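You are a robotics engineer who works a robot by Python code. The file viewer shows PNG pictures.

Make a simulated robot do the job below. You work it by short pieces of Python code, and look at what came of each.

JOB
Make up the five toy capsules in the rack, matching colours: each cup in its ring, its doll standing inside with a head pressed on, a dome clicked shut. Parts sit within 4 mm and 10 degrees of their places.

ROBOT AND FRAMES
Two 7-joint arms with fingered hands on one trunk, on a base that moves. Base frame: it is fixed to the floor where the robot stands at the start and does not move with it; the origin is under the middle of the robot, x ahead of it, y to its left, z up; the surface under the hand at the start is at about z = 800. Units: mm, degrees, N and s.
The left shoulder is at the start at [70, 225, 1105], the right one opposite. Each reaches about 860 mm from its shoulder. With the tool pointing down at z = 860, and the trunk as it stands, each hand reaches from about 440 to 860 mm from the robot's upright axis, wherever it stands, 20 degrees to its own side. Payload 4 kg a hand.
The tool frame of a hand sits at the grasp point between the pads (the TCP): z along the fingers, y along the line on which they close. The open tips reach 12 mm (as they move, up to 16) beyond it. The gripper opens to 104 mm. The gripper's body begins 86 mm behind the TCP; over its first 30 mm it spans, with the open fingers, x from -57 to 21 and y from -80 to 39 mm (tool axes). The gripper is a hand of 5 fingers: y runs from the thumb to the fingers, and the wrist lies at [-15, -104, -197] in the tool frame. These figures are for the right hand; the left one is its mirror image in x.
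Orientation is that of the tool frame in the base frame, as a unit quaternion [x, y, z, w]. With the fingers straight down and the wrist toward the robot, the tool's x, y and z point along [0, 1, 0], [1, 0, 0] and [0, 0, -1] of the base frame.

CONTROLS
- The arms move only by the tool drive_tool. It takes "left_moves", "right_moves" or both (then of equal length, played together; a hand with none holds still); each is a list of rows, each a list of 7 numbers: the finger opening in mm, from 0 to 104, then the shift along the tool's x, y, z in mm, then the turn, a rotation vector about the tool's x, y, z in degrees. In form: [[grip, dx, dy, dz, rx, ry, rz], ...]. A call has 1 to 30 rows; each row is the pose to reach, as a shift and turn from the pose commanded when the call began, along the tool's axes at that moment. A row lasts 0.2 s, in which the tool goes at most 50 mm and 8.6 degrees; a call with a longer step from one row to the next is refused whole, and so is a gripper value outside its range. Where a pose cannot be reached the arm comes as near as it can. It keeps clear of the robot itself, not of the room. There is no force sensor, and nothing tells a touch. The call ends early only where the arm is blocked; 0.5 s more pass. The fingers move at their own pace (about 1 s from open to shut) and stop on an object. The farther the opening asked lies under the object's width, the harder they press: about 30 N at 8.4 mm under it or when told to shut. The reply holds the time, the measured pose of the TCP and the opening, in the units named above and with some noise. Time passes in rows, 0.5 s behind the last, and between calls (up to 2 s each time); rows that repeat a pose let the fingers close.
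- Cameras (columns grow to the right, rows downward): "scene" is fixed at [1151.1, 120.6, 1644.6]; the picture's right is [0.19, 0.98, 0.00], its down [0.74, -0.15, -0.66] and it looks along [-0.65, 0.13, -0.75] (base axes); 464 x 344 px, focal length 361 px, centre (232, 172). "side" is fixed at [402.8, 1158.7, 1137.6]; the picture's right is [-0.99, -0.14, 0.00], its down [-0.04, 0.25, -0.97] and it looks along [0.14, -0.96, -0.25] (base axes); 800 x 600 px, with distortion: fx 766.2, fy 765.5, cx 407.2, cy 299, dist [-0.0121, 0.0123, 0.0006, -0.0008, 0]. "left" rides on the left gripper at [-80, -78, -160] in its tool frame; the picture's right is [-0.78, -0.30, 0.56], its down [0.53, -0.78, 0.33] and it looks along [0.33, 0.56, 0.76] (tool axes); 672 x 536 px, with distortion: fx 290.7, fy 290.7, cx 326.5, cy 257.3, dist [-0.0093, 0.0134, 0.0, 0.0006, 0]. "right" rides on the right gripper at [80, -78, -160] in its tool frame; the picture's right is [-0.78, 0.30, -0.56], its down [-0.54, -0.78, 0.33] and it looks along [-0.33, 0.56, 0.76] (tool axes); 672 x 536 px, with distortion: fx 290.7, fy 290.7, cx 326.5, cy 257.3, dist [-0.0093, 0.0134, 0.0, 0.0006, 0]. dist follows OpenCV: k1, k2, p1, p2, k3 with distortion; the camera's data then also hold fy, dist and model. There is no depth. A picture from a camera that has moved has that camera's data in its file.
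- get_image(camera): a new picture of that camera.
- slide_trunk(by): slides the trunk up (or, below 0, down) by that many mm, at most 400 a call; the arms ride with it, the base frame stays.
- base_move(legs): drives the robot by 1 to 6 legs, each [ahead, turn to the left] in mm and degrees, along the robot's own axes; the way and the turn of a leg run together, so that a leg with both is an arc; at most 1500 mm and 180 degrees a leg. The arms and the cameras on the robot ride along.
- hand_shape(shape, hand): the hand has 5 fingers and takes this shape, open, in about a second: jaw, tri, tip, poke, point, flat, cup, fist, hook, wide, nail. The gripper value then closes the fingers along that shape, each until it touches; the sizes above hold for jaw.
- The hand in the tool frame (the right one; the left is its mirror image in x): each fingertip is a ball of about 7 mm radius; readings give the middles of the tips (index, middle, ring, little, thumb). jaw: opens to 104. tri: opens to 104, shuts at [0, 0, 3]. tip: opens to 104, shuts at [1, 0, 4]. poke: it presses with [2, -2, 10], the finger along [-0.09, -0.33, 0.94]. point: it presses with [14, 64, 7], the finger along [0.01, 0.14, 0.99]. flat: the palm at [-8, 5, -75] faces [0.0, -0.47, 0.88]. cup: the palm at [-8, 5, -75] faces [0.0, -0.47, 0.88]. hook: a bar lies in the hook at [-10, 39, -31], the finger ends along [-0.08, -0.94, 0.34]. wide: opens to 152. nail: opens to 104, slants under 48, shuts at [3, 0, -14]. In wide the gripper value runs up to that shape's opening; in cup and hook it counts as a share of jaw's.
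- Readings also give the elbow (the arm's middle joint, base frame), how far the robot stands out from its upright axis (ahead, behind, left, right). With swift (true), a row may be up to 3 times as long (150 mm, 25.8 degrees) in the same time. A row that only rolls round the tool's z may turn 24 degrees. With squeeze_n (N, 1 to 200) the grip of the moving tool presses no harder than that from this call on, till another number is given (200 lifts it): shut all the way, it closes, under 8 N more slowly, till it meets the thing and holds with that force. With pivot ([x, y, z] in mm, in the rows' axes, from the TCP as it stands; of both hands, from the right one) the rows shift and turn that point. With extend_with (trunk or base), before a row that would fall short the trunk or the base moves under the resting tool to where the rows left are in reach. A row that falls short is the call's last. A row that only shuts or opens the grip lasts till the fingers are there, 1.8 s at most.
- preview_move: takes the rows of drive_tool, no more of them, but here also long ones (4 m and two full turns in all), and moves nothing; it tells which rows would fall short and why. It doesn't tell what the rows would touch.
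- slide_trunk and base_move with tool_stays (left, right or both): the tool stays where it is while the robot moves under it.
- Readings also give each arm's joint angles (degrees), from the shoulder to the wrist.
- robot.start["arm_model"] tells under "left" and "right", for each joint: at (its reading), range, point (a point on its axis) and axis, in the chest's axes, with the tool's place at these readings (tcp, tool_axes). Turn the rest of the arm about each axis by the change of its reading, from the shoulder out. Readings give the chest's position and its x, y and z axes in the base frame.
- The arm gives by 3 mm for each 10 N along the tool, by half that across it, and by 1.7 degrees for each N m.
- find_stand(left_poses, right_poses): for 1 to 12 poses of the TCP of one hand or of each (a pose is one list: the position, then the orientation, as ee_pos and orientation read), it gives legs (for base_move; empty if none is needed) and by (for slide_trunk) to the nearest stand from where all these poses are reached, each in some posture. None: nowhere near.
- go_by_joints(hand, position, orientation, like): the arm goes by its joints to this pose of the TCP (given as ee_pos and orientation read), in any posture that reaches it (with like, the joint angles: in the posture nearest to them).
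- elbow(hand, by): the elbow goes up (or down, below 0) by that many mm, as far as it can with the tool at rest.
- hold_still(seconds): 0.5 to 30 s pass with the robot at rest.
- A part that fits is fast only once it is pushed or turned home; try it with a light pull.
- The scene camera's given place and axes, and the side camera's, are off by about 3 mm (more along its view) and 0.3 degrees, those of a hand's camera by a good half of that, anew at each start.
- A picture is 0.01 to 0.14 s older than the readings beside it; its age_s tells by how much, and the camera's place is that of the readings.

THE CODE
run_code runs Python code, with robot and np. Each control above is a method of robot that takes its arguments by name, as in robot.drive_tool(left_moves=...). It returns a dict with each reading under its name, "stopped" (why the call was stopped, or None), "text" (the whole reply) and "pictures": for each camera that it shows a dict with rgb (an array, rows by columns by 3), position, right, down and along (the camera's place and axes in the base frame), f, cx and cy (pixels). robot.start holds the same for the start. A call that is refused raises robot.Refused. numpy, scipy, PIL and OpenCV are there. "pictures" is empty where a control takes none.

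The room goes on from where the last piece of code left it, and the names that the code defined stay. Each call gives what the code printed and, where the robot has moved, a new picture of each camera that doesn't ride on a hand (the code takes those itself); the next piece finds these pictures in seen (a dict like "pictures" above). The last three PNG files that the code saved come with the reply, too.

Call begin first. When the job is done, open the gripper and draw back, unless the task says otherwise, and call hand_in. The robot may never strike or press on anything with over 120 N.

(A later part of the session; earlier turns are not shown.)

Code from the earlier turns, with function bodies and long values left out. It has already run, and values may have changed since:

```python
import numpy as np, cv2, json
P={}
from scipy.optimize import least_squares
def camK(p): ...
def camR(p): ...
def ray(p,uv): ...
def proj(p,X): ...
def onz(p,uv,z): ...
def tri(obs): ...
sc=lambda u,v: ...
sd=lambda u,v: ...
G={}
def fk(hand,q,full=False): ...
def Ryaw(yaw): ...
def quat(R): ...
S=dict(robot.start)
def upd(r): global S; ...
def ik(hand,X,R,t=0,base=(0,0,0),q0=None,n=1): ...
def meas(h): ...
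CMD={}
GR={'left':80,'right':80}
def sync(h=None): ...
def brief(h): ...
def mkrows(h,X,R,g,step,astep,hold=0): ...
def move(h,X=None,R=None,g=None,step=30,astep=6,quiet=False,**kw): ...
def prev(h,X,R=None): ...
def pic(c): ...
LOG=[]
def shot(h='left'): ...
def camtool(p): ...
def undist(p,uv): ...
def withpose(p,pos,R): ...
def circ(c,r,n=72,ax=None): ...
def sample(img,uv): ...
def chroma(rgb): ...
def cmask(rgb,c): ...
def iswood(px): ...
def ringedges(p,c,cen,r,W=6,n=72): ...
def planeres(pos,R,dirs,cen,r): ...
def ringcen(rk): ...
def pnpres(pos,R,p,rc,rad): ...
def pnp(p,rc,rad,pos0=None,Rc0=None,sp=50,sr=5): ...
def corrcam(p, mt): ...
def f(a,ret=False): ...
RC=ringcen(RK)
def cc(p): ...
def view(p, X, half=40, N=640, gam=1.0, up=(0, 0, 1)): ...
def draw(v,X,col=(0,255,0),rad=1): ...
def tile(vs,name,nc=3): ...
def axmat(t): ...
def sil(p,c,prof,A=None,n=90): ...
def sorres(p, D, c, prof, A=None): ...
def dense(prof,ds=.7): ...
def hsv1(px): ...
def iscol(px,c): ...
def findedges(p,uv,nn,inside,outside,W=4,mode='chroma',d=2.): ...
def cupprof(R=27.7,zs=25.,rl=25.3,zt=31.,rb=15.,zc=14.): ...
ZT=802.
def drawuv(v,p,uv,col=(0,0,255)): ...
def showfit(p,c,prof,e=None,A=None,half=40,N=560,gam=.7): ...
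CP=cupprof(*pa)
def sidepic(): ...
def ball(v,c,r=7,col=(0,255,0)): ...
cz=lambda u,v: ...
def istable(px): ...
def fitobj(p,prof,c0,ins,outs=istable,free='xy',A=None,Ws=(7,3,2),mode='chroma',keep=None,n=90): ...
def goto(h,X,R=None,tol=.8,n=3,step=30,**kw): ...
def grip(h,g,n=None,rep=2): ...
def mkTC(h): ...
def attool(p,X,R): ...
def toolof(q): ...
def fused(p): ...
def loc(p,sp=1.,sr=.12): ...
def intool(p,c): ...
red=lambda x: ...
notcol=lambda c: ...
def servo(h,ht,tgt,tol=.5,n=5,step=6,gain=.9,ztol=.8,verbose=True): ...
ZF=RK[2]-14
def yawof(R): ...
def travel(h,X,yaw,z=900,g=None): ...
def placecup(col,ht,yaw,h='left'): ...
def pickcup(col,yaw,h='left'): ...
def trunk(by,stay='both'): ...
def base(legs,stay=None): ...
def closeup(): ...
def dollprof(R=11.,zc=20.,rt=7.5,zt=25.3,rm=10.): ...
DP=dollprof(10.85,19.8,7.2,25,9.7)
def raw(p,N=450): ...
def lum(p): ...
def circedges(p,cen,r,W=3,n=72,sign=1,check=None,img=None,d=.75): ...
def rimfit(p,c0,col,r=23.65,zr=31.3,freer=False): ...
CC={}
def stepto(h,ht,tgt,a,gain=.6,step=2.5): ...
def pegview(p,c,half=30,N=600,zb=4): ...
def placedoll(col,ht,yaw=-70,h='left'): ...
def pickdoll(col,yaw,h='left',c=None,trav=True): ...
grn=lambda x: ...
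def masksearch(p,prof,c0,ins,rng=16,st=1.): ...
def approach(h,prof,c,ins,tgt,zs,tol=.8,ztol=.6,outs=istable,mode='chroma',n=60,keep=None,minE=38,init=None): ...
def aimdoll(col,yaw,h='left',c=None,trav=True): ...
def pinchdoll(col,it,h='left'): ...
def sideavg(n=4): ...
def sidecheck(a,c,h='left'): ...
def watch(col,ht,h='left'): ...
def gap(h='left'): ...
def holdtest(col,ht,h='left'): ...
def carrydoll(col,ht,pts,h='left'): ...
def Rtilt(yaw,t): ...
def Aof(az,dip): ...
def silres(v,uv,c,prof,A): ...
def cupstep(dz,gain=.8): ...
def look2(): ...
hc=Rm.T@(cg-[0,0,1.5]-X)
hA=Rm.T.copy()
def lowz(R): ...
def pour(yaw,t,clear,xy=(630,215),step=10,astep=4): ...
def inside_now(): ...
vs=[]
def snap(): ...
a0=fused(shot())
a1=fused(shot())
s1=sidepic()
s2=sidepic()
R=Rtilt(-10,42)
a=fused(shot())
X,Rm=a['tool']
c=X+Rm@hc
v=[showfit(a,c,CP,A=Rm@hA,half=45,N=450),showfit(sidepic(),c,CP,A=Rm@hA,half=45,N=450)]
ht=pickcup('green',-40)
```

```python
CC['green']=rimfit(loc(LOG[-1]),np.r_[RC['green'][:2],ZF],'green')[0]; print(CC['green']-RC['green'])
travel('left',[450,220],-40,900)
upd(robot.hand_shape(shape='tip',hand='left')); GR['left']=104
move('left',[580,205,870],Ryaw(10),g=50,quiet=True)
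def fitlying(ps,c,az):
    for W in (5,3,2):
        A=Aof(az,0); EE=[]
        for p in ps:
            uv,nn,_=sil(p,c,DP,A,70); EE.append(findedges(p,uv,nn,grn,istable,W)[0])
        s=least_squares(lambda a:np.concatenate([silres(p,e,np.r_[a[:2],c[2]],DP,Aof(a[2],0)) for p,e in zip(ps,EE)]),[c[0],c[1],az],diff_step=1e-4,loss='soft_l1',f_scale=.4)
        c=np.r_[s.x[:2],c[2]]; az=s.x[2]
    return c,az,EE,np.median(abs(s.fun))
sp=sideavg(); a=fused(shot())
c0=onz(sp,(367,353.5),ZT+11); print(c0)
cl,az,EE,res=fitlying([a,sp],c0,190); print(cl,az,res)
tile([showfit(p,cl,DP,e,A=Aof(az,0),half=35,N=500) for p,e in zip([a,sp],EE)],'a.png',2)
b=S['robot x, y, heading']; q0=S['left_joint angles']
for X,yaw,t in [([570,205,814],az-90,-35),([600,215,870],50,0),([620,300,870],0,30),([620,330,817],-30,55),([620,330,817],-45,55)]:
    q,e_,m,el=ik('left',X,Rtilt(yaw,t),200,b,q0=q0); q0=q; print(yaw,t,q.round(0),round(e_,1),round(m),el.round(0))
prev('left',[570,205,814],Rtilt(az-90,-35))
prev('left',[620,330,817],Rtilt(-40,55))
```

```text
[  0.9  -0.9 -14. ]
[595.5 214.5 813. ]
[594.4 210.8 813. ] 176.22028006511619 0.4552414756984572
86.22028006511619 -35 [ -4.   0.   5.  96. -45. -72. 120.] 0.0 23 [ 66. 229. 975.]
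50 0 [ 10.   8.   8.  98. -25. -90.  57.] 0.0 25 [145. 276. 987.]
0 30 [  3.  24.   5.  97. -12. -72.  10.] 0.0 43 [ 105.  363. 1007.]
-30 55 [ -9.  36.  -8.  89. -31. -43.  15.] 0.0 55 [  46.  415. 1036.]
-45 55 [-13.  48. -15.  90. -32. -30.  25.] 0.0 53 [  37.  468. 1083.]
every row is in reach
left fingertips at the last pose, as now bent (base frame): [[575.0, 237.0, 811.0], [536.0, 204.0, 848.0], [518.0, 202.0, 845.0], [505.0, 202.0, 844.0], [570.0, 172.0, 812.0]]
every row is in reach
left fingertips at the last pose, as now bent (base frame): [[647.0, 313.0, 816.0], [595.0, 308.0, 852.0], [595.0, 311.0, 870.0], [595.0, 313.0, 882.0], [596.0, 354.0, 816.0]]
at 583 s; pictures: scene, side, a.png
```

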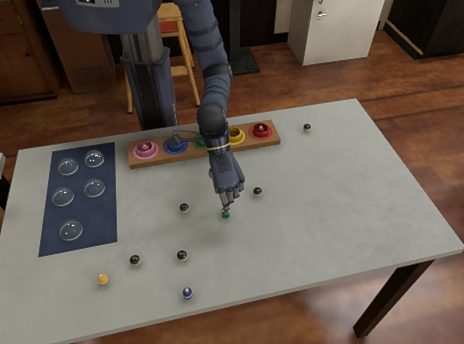

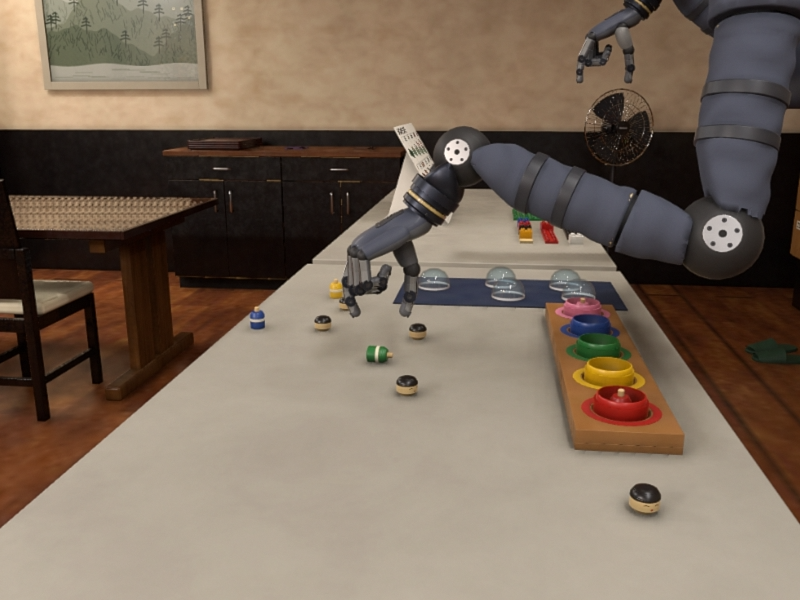

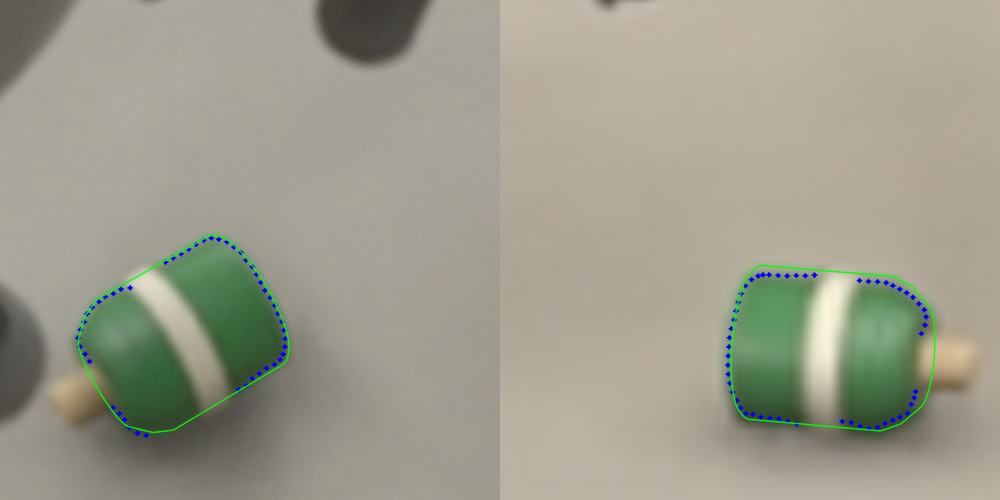

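```python
GT=np.array([-2.1,-.5,1.2]); R=Rtilt(az-90,-35); gp=cl+Aof(az,0)[:,2]*13
move('left',gp+[0,0,65]-R@GT,R,g=44,step=15,astep=5)
for dz in (25,6,.4,.4):
    a=fused(shot()); X,Rm=a['tool']
    try:
        c2,az2,EE,res=fitlying([a],cl,az); print(c2,az2,res,len(EE[0]))
        if res<.5 and np.linalg.norm(c2-cl)<4: gp=c2+Aof(az,0)[:,2]*13
    except Exception as ex: print(ex)
    d=gp+[0,0,dz]-(X+Rm@GT); print(d)
    move('left',CMD['left'][0]+d*[.8,.8,1 if abs(d[2])>3 else .7],step=5,quiet=True)
a=fused(shot()); X,Rm=a['tool']; c2,az2,EE,res=fitlying([a],cl,az); print(c2,az2,res,X+Rm@GT-(c2+Aof(az,0)[:,2]*13))
tile([showfit(a,c2,DP,EE[0],A=Aof(az,0),half=45,N=600),showfit(sideavg(),cl,DP,A=Aof(az,0),half=45,N=600)],'a.png',2)
```

```text
left pos [579.5 212.2 877.9] err [ 0.5 -0.1  0.1] rot [ 0.1 -0.4 -0. ] w 44.2 q [ -3.  13.  -4. 107. -34. -88. 122.] chest [0.2, 0.1, 1305.3] t 586.7
[595.3 211.1 813. ] 175.63528413571234 0.07822247495831361 31
[  1.2   0.8 -40. ]
[594.3 211.9 813. ] 176.23181216357042 0.08520079882502891 41
[  0.6  -0.2 -19.1]
[593.9 212.4 813. ] 177.68860385710673 0.22813050606363852 39
[ 0.1  0.2 -3.8]
[594.3 211.5 813. ] 176.57241087134693 0.18275630599245662 41
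[-0.  -0.9 -1. ]
[594.4 212.3 813. ] 177.47087727156372 0.23548733611768877 [ 1.  -0.9  0.7]
at 591 s; pictures: scene, side, a.png
```

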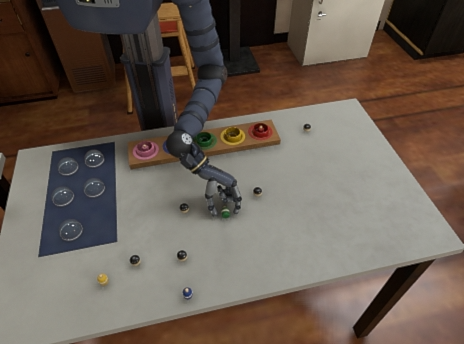

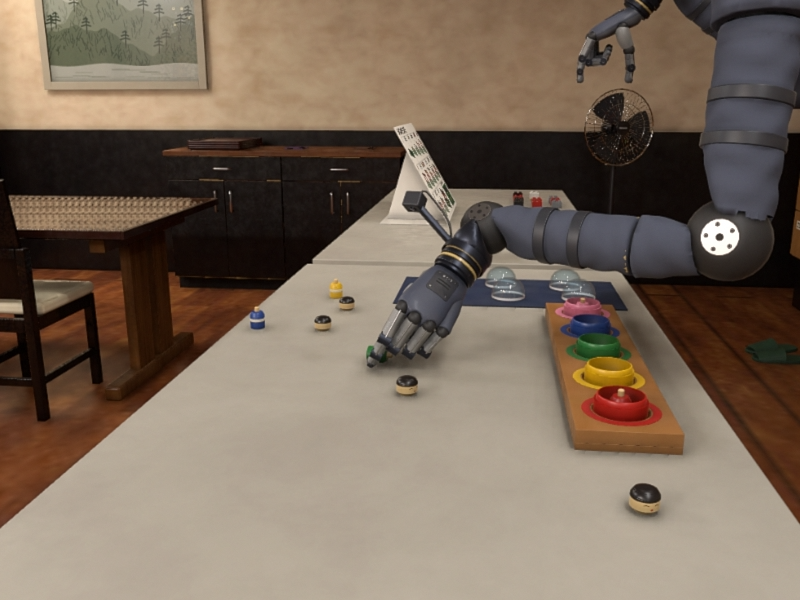

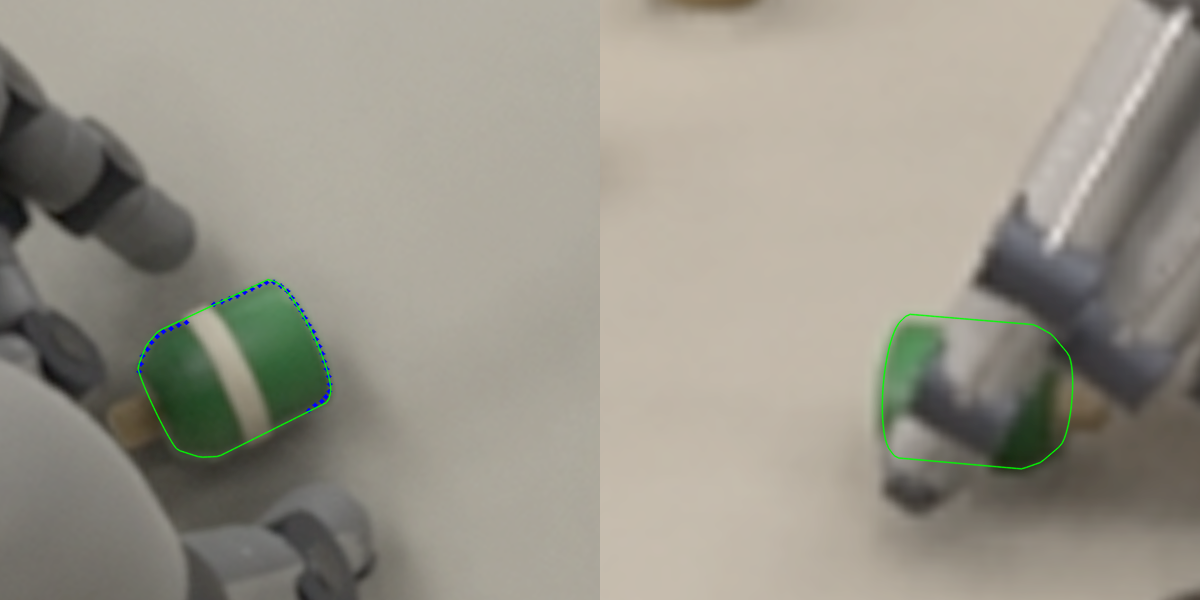

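```python
move('left',CMD['left'][0]+[-.7,.5,-.7],step=2,quiet=True)
grip('left',30,6,3); grip('left',0,6,4)
a=fused(shot()); X,Rm=a['tool']; c2,az2,EE,res=fitlying([a],c2,az); print(c2,az2,res)
hd=Rm.T@(c2-X); hAd=Rm.T@Aof(az2,0); print(hd)
move('left',CMD['left'][0]+[0,0,6],step=2,quiet=True); upd(robot.hold_still(seconds=3))
a2=fused(shot()); X,Rm=a2['tool']; print(gap(),S['left_fingertips'])
tile([showfit(a,c2,DP,EE[0],A=Aof(az2,0),half=45,N=600),showfit(a2,X+Rm@hd,DP,A=Rm@hAd,half=45,N=600)],'a.png',2)
```

```text
grip 30 w 31.0 tips [[-1.2, 22.2, 3.3], [9.2, -4.4, -47.3], [0.2, -22.8, 2.8]] [579.5, 214.1, 814.9]
grip 0 w 19.4 tips [[0.0, 14.5, 4.0], [8.7, -3.0, -57.0], [0.7, -17.0, 3.2]] [579.5, 214.1, 814.9]
[594.4 212.2 813. ] 175.8694635914779 0.2861939999920978
[-12.1  -0.2   9.8]
31.5 [[0.0, 14.5, 4.0], [7.8, -2.2, -59.0], [25.1, -4.3, -65.2], [37.4, -5.3, -71.0], [0.7, -17.0, 3.2]]
at 599 s; pictures: scene, side, a.png
```

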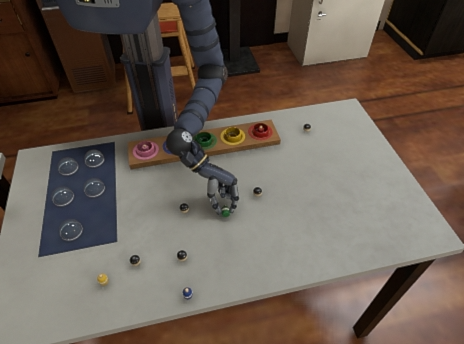

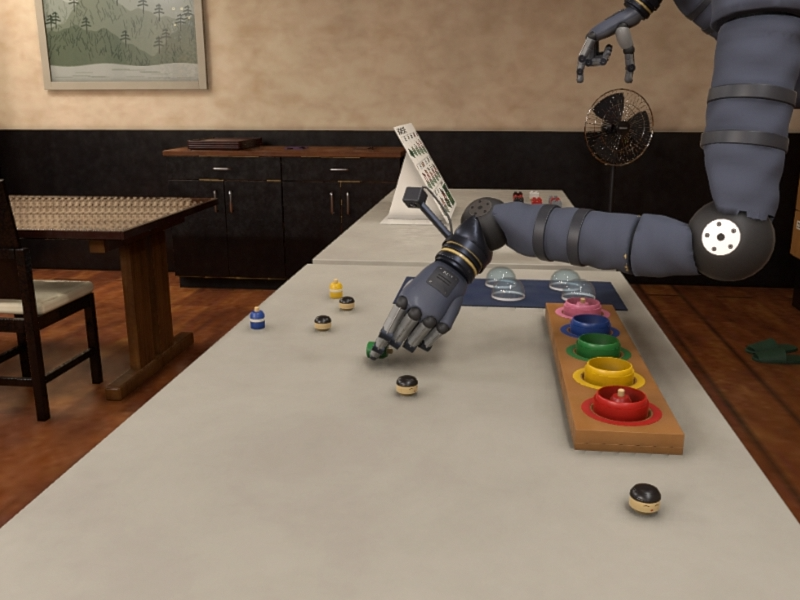

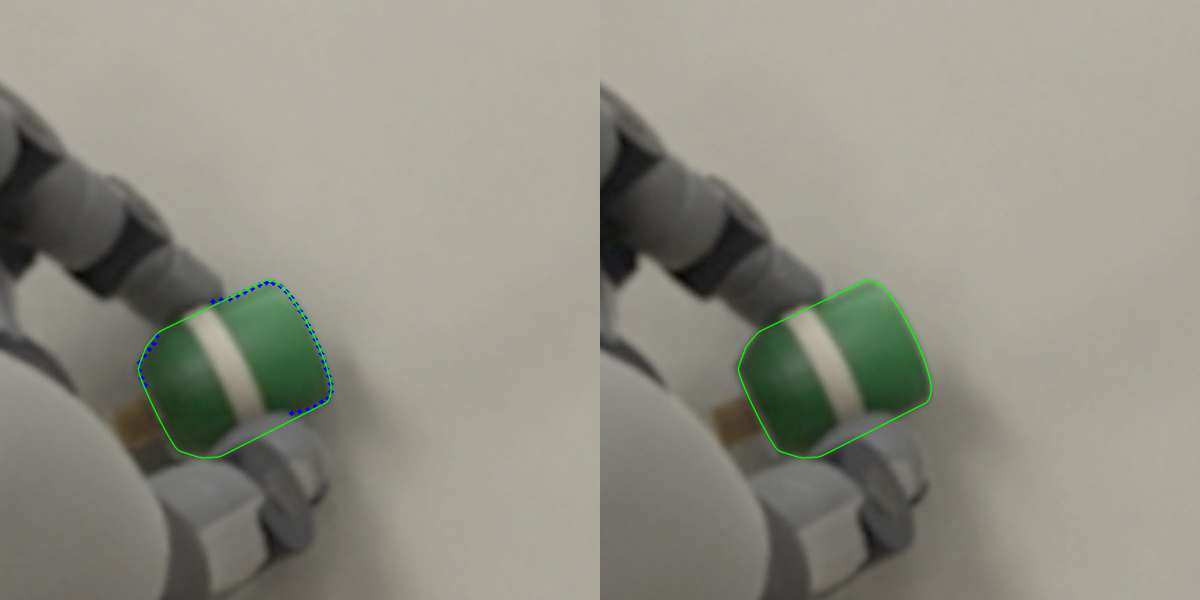

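```python
move('left',CMD['left'][0]+[0,0,35],step=8,quiet=True)
move('left',[610,260,865],Rtilt(45,0),step=15,astep=5,quiet=True)
move('left',[620,400,865],Rtilt(-5,30),step=15,astep=5,quiet=True)
R=Rtilt(-30,55)
move('left',np.array([620,470,ZT+35])-R@hd,R,step=15,astep=5)
move('left',np.array([620,470,ZT+10])-R@hd,step=6)
a=fused(shot()); X,Rm=a['tool']; print(X+Rm@hd,(Rm@hAd)[:,2],gap(),a['position'])
tile([showfit(a,X+Rm@hd,DP,A=Rm@hAd,half=45,N=600),showfit(sideavg(),X+Rm@hd,DP,A=Rm@hAd,half=45,N=600)],'a.png',2)
```

```text
left pos [620.1 468.7 853. ] err [ 0.5 -0.2  0.5] rot [-0.1 -0.2  0.1] w 19.4 q [-21.  62. -12.  87. -26. -35.  42.] chest [0.0, -0.0, 1306.2] t 608.1
left pos [619.3 468.6 827.6] err [-0.3 -0.3  0.1] rot [-0.  -0.3  0.4] w 19.4 q [-17.  58. -13.  82. -31. -33.  42.] chest [0.2, 0.1, 1306.2] t 609.5
[619.1 470.1 812.4] [-0. -0.  1.] 31.5 [464.9 352.  853.1]
at 610 s; pictures: scene, side, a.png
```

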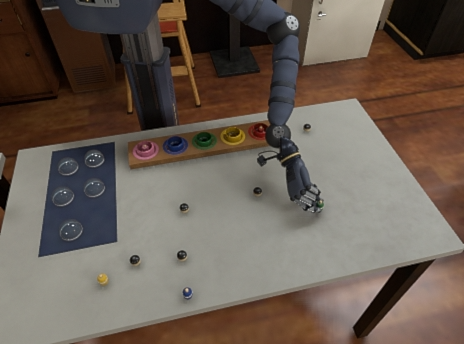

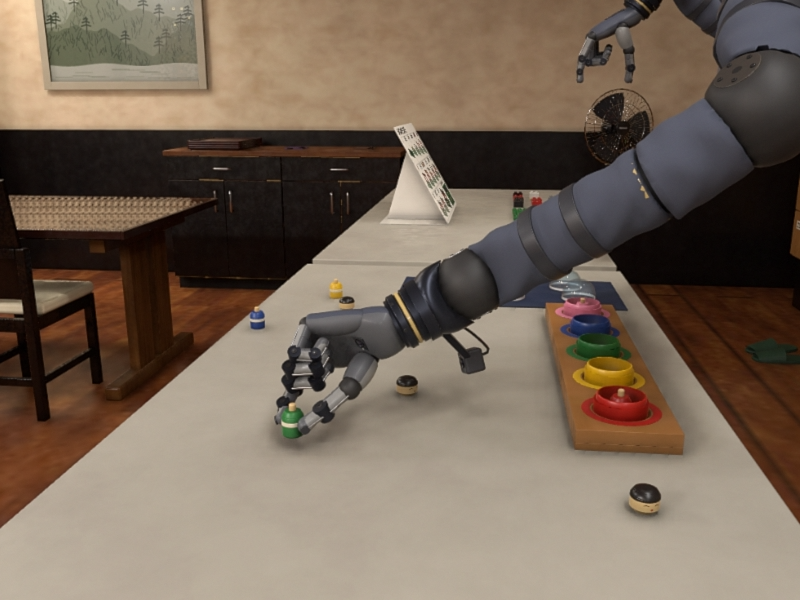

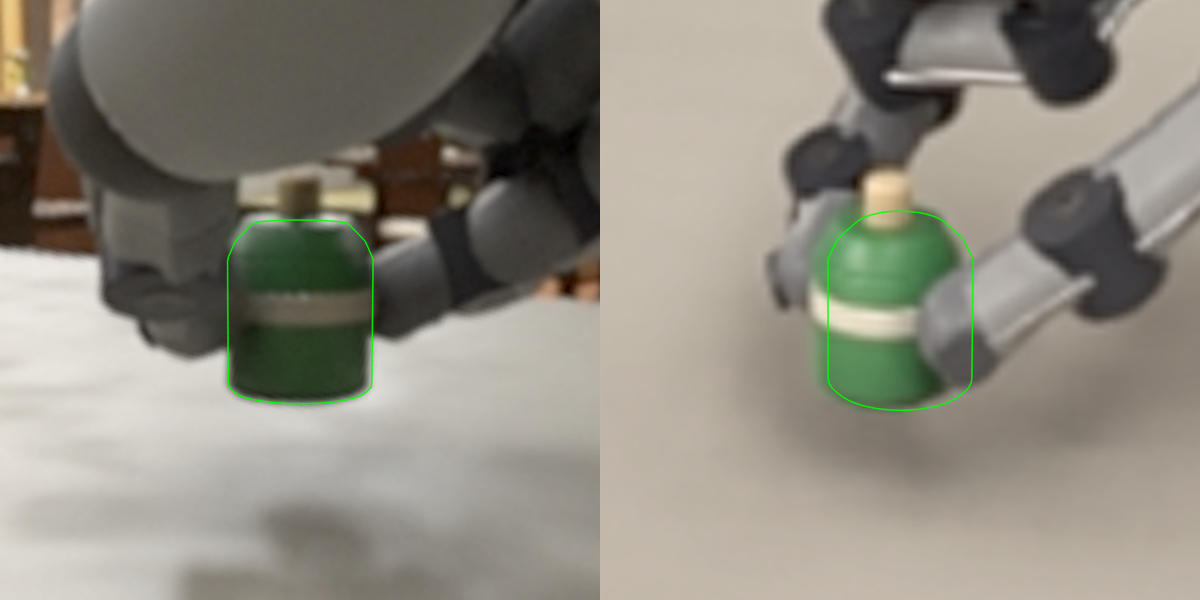

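```python
move('left',CMD['left'][0]-[0,0,9],step=3)
a=fused(shot()); X,Rm=a['tool']; print(X+Rm@hd)
move('left',CMD['left'][0]-[0,0,(X+Rm@hd)[2]-(ZT-1.)],step=1.5)
grip('left',28,6,3); grip('left',48,6,3)
move('left',CMD['left'][0]+[0,0,55],step=10,quiet=True)
move('left',[620,470,880],Ryaw(13),quiet=True)
a=fused(shot()); c=masksearch(a,DP,[620,470,ZT],grn); c,e,res=fitobj(a,DP,c,grn,Ws=(3,2),n=60); print(c,res,len(e),np.round(S['left_joint angles']))
tile([showfit(a,c,DP,e,half=35,N=500),showfit(sideavg(),c,DP,half=35,N=500)],'a.png',2)
```

```text
left pos [618.6 469.1 819.6] err [-1.   0.2  1.1] rot [-0.1 -0.3  0.2] w 19.4 q [-16.  56. -13.  80. -33. -32.  42.] chest [0.1, 0.2, 1306.2] t 610.6
[619.2 470.3 804.4]
left pos [619.5 468.7 817.2] err [-0.1 -0.2  2.1] rot [-0.2 -0.3  0.2] w 19.4 q [-16.  56. -13.  79. -33. -31.  43.] chest [0.1, 0.1, 1306.2] t 611.4
grip 28 w 28.6 tips [[0.2, 21.1, 4.2], [8.0, -3.9, -47.9], [-0.4, -22.6, 3.1]] [619.5, 468.8, 817.2]
grip 48 w 47.1 tips [[0.1, 31.3, 3.9], [7.8, -4.7, -47.2], [0.4, -31.5, 2.8]] [619.4, 468.7, 817.1]
[619.9 471.8 802. ] 0.2656021021662386 48 [-22.  79.  -7.  80.  52. -28.  48.]
at 619 s; pictures: scene, side, a.png
```

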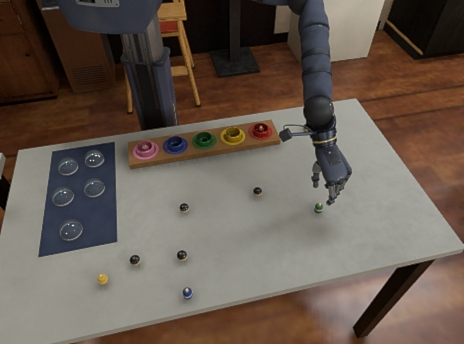

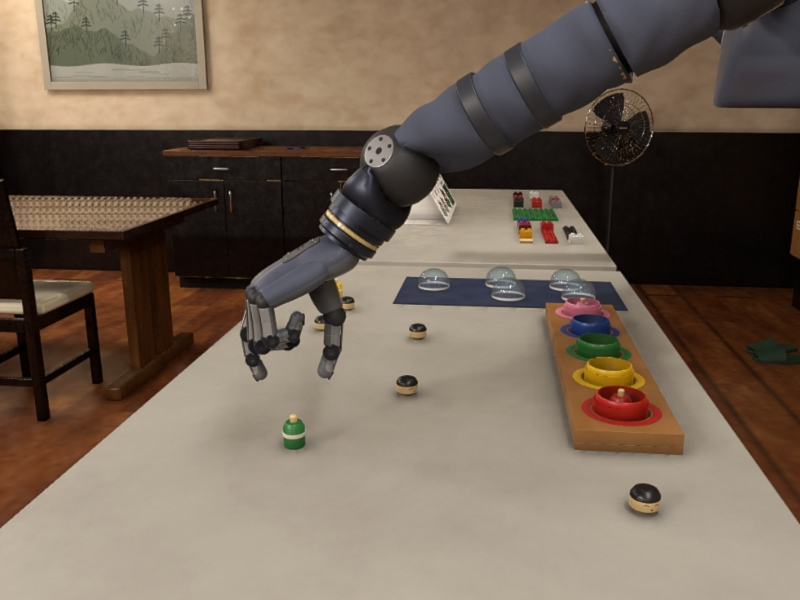

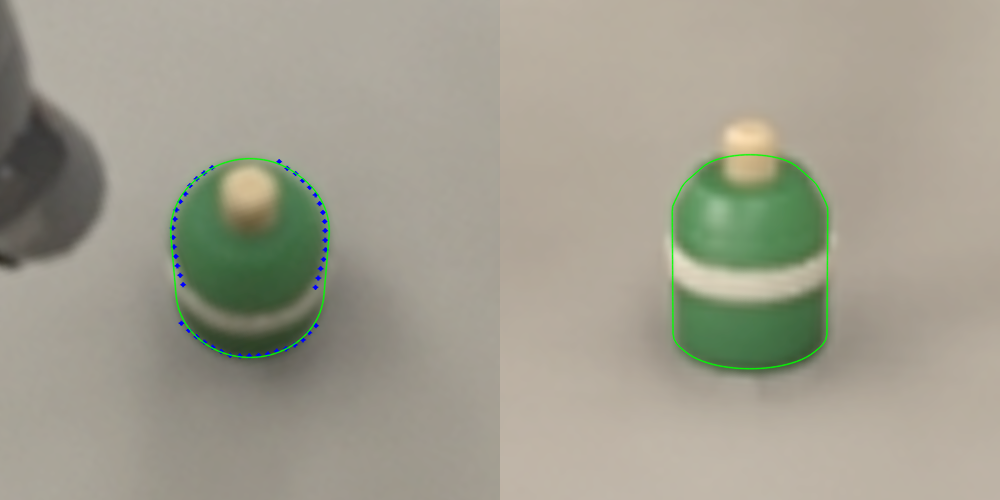

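```python
travel('left',[560,300],-20,930)
base([[0,20]])
upd(robot.hand_shape(shape='tri',hand='left')); GR['left']=104
travel('left',[400,500],-40,915,g=50)
print(S['left_elbow'],np.round(S['left_joint angles']))
HV=[]
for X,yaw in [([290,552,875],-60),([290,552,850],-60),([290,552,850],-20)]:
    move('left',X,Ryaw(yaw)); HV.append(loc(shot()))
HV.append(P['side_c'])
c=np.array([289.5,551.5,ZT])
vs=[view(p,c+[0,0,10],20,450,.6) for p in HV]
for v in vs: draw(v,circ(c+[0,0,11],13.3,24)); draw(v,c+[0,0,21],(255,0,0),3)
tile(vs,'a.png',4)
print(np.degrees(np.arcsin(-vs[3]['along'][2])))
```

```text
[1.1, -2.4, -0.5] [-1.1, 0.5, 1304.6]
left [424.6 470.6 928.2] -0.32416131289846145
right [ 396.5 -382.6 1180.4] 19.28420130026338
[169.8, 531.9, 1375.8] [-44. 112. -17.  91.  23.  28.  55.]
left pos [288.7 552.  875.5] err [-1.3  0.   0.5] rot [-0.2 -0.3  0.1] w 49.8 q [-42. 103. -28.  80.  11.  47.  38.] chest [-0.2, -0.5, 1304.9] t 628.0
left pos [288.9 552.5 851.2] err [-1.1  0.5  1.2] rot [-0.1 -0.1  0.3] w 49.8 q [-44.  96. -20.  77.  -1.  47.  45.] chest [0.1, -0.9, 1298.7] t 628.7
left pos [289.1 552.9 850.2] err [-0.9  0.9  0.2] rot [-0.1 -0.1 -0.1] w 49.8 q [-21. 101. -52.  92.  52.  26.  28.] chest [-0.4, -0.5, 1298.7] t 630.5
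27.898187480282406
at 631 s; pictures: scene, side, a.png
```

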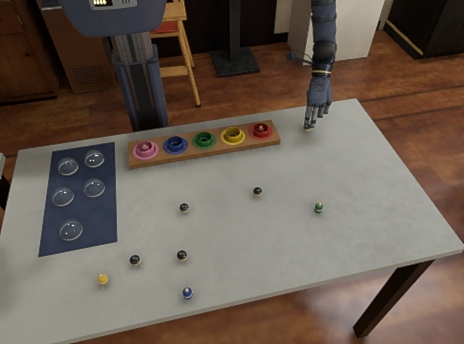

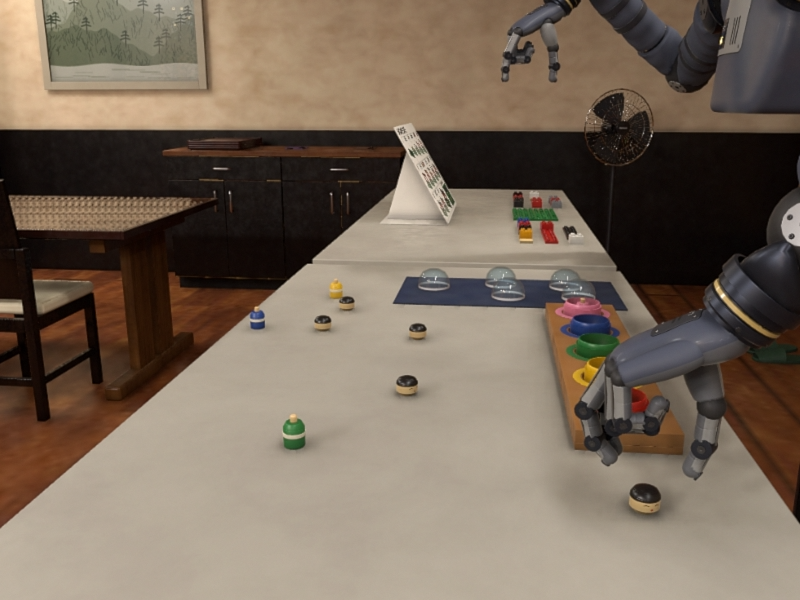

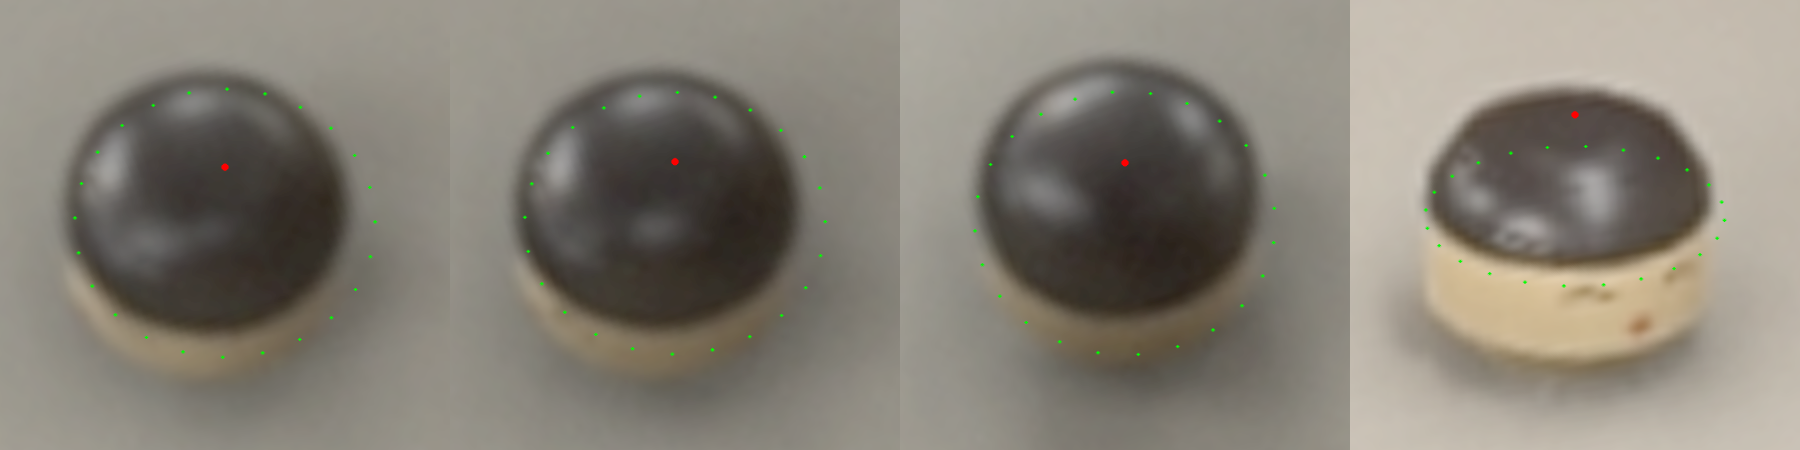

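```python
move('left',[330,540,930],Ryaw(-45),quiet=True)
def rejoint(h,X,R,like):
    r=upd(robot.go_by_joints(hand=h,position=list(map(float,X)),orientation=quat(R),like=list(map(float,like)))); CMD[h]=(np.array(X,float),R); brief(h); print(S[h+'_elbow'])
q,e_,m,el=ik('left',[330,540,930],Ryaw(-45),200,S['robot x, y, heading'],q0=[-25,45,20,100,80,-65,-55]); print(q,el)
r=upd(robot.elbow(hand='left',by=-280)); print(S['left_elbow'],np.round(S['left_joint angles']),S['left_ee_pos'])
def headprof(R=12.5,z1=4.,z2=12.5,r3=10.5,H=20.5,rt=7.,rb=8.5): return np.array([(rb,0),(R,z1),(R,z2),(r3,(z2+H)/2+.7),(rt,H)])
def ishead(px):
    h=hsv1(px); return (h[:,2]<75)|((h[:,0]>9)&(h[:,0]<24)&(h[:,1]>85))
def istab2(px):
    h=hsv1(px); return (h[:,1]<70)&(h[:,2]>78)
sp=sideavg(6)
items=[(HV[0],c),(HV[1],c),(HV[2],c),(P['side_c'],c),(sp,np.r_[G['head1'][:2]+[3,-2],ZT]),(sp,np.r_[G['head2'][:2]+[3,-3],ZT]),(sp,np.r_[G['head3'][:2]+[3,-3],ZT])]
ph=np.array([12.5,4,12.5,10.5,20.5,7,8.5]); cs=[np.array(x[1]) for x in items]
for itn in range(3):
    HP=headprof(*ph); out=[fitobj(p,HP,c_,ishead,istab2,Ws=(3,2),mode='rgb',n=60) for (p,_),c_ in zip(items,cs)]
    cs=[o[0] for o in out]; DD=[undist(p,o[1]) for (p,_),o in zip(items,out)]
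    def f(a): 
        return np.concatenate([sorres(p,D,np.r_[a[7+2*i:9+2*i],ZT],dense(headprof(*a[:7]))) for i,((p,_),D) in enumerate(zip(items,DD))]+[(a[7+6:7+8]-a[7+2:7+4])*1.,(a[:7]-[12.5,4,12.5,10.5,20.5,7,8.5])*.2])
    s=least_squares(f,np.r_[ph,np.array(cs)[:,:2].ravel()],loss='soft_l1',f_scale=.3); ph=s.x[:7]; cs=[np.r_[x,ZT] for x in s.x[7:].reshape(-1,2)]
    print(ph,np.median(abs(s.fun)))
print(np.array(cs)); HP=headprof(*ph)
tile([showfit(items[i][0],cs[i],HP,out[i][1],half=18,N=450,gam=.6) for i in (1,3,4,6)],'a.png',4)
```

```text
[-28.7  49.6  40.1  90.   90.1 -80.6 -71. ] [ -14.7  484.6 1119. ]
[14.5, 551.7, 1296.1] [  83.  103. -116.   91.  -43.   45.   93.] [329.5, 540.1, 929.8]
[12.3  5.  16.   9.9 21.7  4.8  5. ] 0.1757615977801568
[12.3  4.8 15.7 10.1 21.6  4.   3.4] 0.16284601243052949
[12.3  4.6 15.6 10.  21.6  3.3  2.4] 0.1425172138975327
[[290.1 553.1 802. ]
 [290.3 553.  802. ]
 [290.7 552.7 802. ]
 [290.5 553.3 802. ]
 [527.5 319.4 802. ]
 [543.2 102.8 802. ]
 [690.3  80.2 802. ]]
at 635 s; pictures: scene, side, a.png
```

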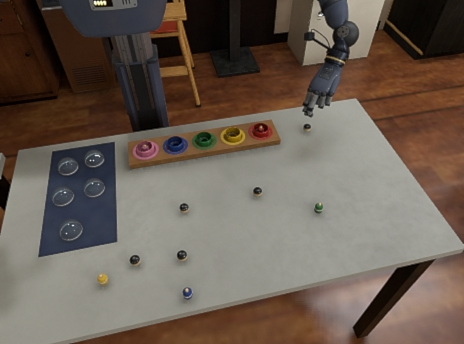

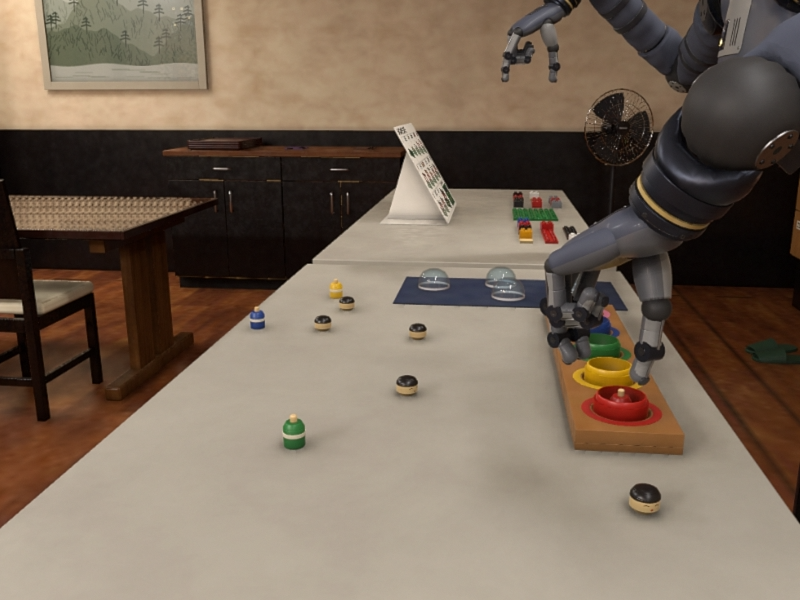

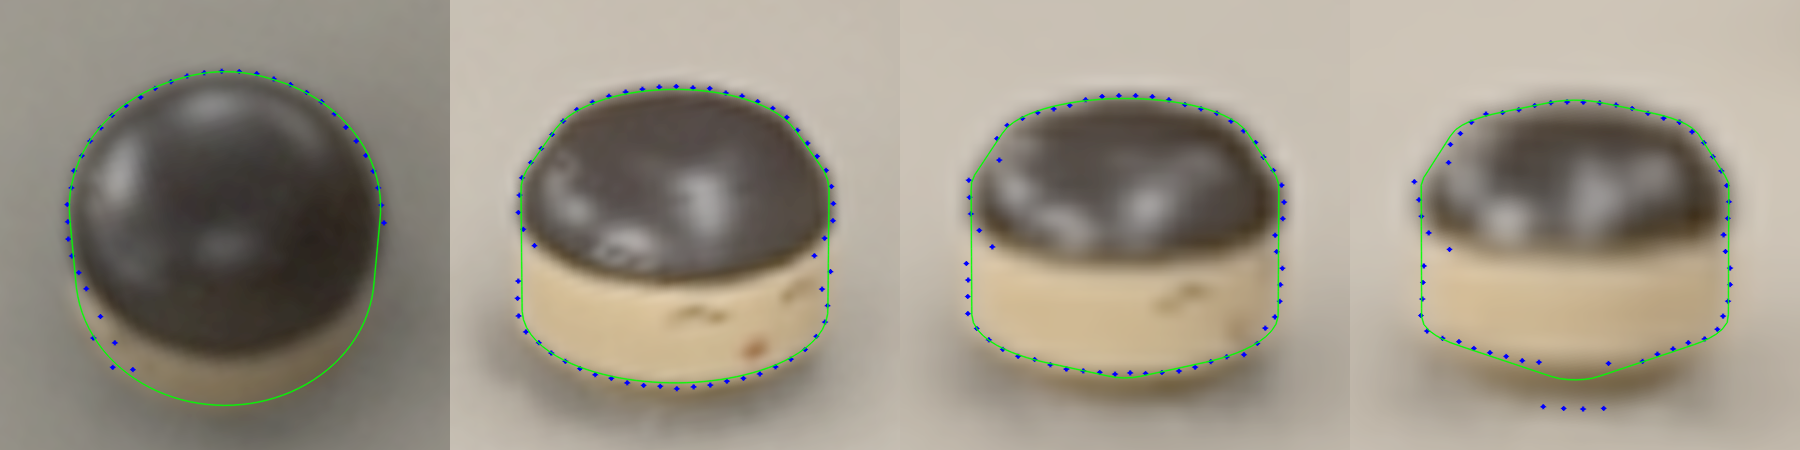

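```python
move('left',[360,540,1010],Ryaw(-45),quiet=True); print(np.round(S['left_joint angles']))
rejoint('left',[380,530,1010],Ryaw(-45),[-22,55,35,95,90,-85,-62])
HAIR=np.array([(12.3,13.3),(12.3,15.6),(10,19.4),(6,21.2),(3,21.6)])
HP=np.vstack([[(8.5,0),(12.3,4.6)],HAIR[1:]])
def isdark(px): return hsv1(px)[:,2]<70
def notdark(px): return hsv1(px)[:,2]>60
for p in HV[:3]:
    c,e,res=fitobj(p,HAIR,cs[0],isdark,notdark,Ws=(3,2),mode='rgb',n=60); print(c,res,len(e))
tile([showfit(p,c,HAIR,e,half=18,N=450,gam=.6)],'a.png',1)
```

```text
[  83.  105. -101.   94.  -52.   55.  108.]
left pos [ 379.4  529.5 1010.4] err [-0.6 -0.5  0.4] rot [-0.1 -0.  -0.1] w 49.8 q [-19.  57.  39.  93.  91. -87. -59.] chest [0.4, -0.8, 1299.3] t 642.0
[34.2, 507.2, 1133.6]
[290.  553.1 802. ] 0.10611159502813523 60
[290.1 553.1 802. ] 0.11056332177743633 59
[290.5 552.6 802. ] 0.10981603878596735 52
at 642 s; pictures: scene, side, a.png
```

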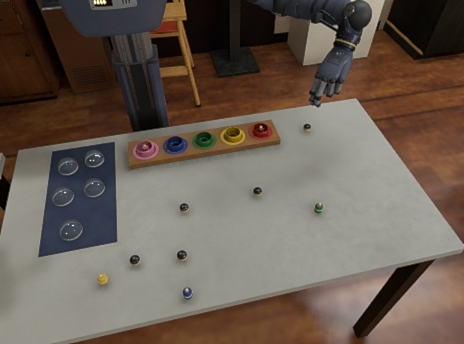

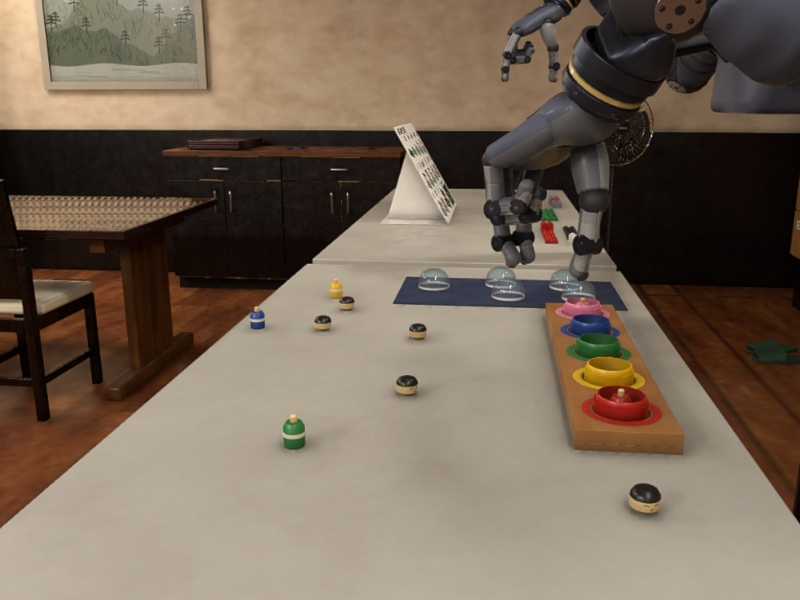

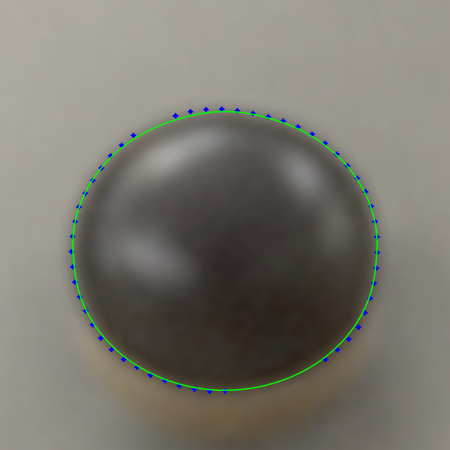

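```python
HG=np.array([-2.1,.8,13.6])
def darkinit(a,c): return masksearch(a,HAIR,c,lambda x:hsv1(x)[:,2]<55,rng=8)
def headfit(a,c,Ws=(3,2)): return fitobj(a,HAIR,c,isdark,notdark,Ws=Ws,mode='rgb',n=72)
def pickhead(c,yaw,h='left'):
    c=np.r_[c[:2],ZT]
    travel(h,c,yaw,895,g=46); move(h,np.r_[c[:2],845],step=15,quiet=True)
    a,c,e,it=approach(h,HAIR,c,isdark,HG,[12,0,0,0,0],tol=.9,ztol=.7,outs=notdark,mode='rgb',init=darkinit,minE=36)
    v=[showfit(a,c,HP,e,half=30,N=450),showfit(sidepic(),c,HP,half=30,N=450)]
    assert np.linalg.norm((it-HG)[:2])<2 and abs(it[2]-HG[2])<1.5
    grip(h,32,7,3); grip(h,0,7,4); assert 26<gap(h)<42
    move(h,CMD[h][0]+[0,0,25],step=5,quiet=True)
    a=fused(shot(h)); X,R=a['tool']; c,e,res=headfit(a,X+R@it); ht=intool(a,c); print('held',ht,res,len(e),gap(h))
    tile(v+[showfit(a,c,HP,e,half=30,N=450),showfit(sideavg(),c,HP,half=30,N=450)],'a.png',4)
    return ht
move('left',[300,552,900],Ryaw(-50),quiet=True)
ht=pickhead([290.2,553],-50); print(np.round(S['left_joint angles']))
```

```text
[289.6 550.9 802. ] 0.08 60 [-0.3  1.3 41.6]
   [290.1 551.6 802. ] 0.09 58 [-3.1  0.  26.5]
   [289.6 550.8 802. ] 0.07 48 [-2.2 -0.3 12.8]
   [290.1 551.  802. ] 0.08 59 [-1.1  0.6 14.3]
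   [290.4 551.3 802. ] 0.08 53 [-2.5  1.5 13.6]
grip 32 w 30.6 tips [[-8.2, 22.3, 3.9], [9.2, 23.1, 4.8], [0.2, -23.3, 3.1]] [291.3, 554.4, 815.7]
grip 0 w 19.5 tips [[-7.7, 17.1, 3.7], [10.0, 15.8, 3.1], [-0.4, -18.3, 2.5]] [291.3, 554.4, 815.7]
held [-2.3  0.8 13.6] 0.15119367176126486 44 33.9
[-25.  43.  37.  78.  86. -82. -89.]
at 653 s; pictures: scene, side, a.png
```

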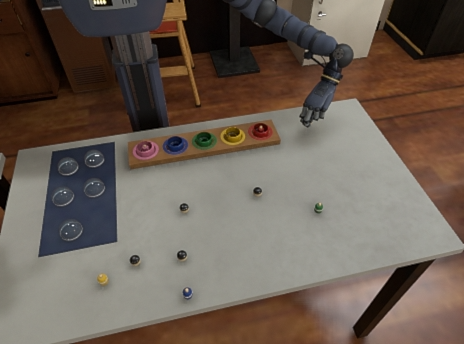

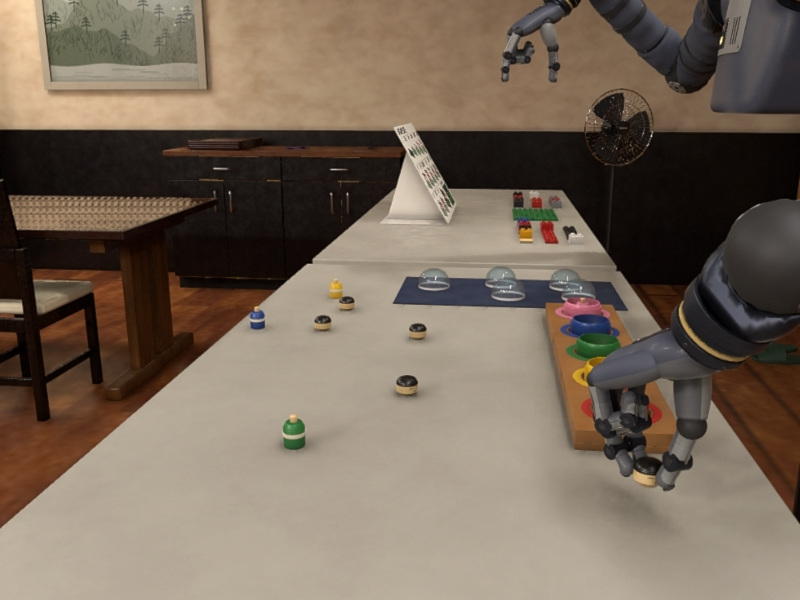

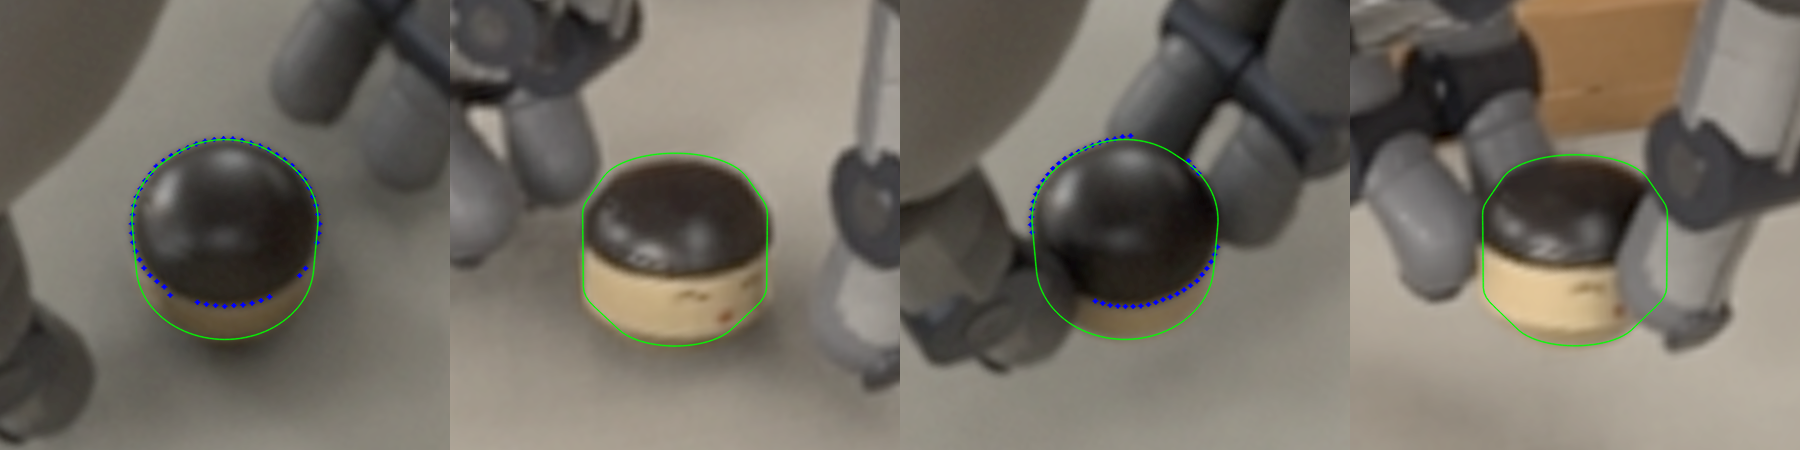

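```python
move('left',CMD['left'][0]+[30,0,110],quiet=True)
R=Rtilt(0,75)
prev('left',[440,760,1060],R)
move('left',[440,760,1060],R,step=25,astep=5)
sp=sideavg(6); X,Rm=meas('left'); c=X+Rm@ht
v=view(sp,c,20,600,.7); print(np.linalg.norm(c-sp['position']))
tile([v],'a.png',1)
```

```text
every row is in reach
left fingertips at the last pose, as now bent (base frame): [[457.0, 762.0, 1050.0], [456.0, 766.0, 1068.0], [435.0, 704.0, 1101.0], [435.0, 702.0, 1114.0], [423.0, 763.0, 1059.0]]
left pos [ 439.2  759.3 1060.9] err [-0.8 -0.7  0.9] rot [ 0.2  0.2 -0.1] w 18.5 q [ -4.  36.  36.  93.  -7. -40. -43.] chest [0.3, -0.9, 1299.1] t 658.3
396.599357001464
at 658 s; pictures: scene, side, a.png
```

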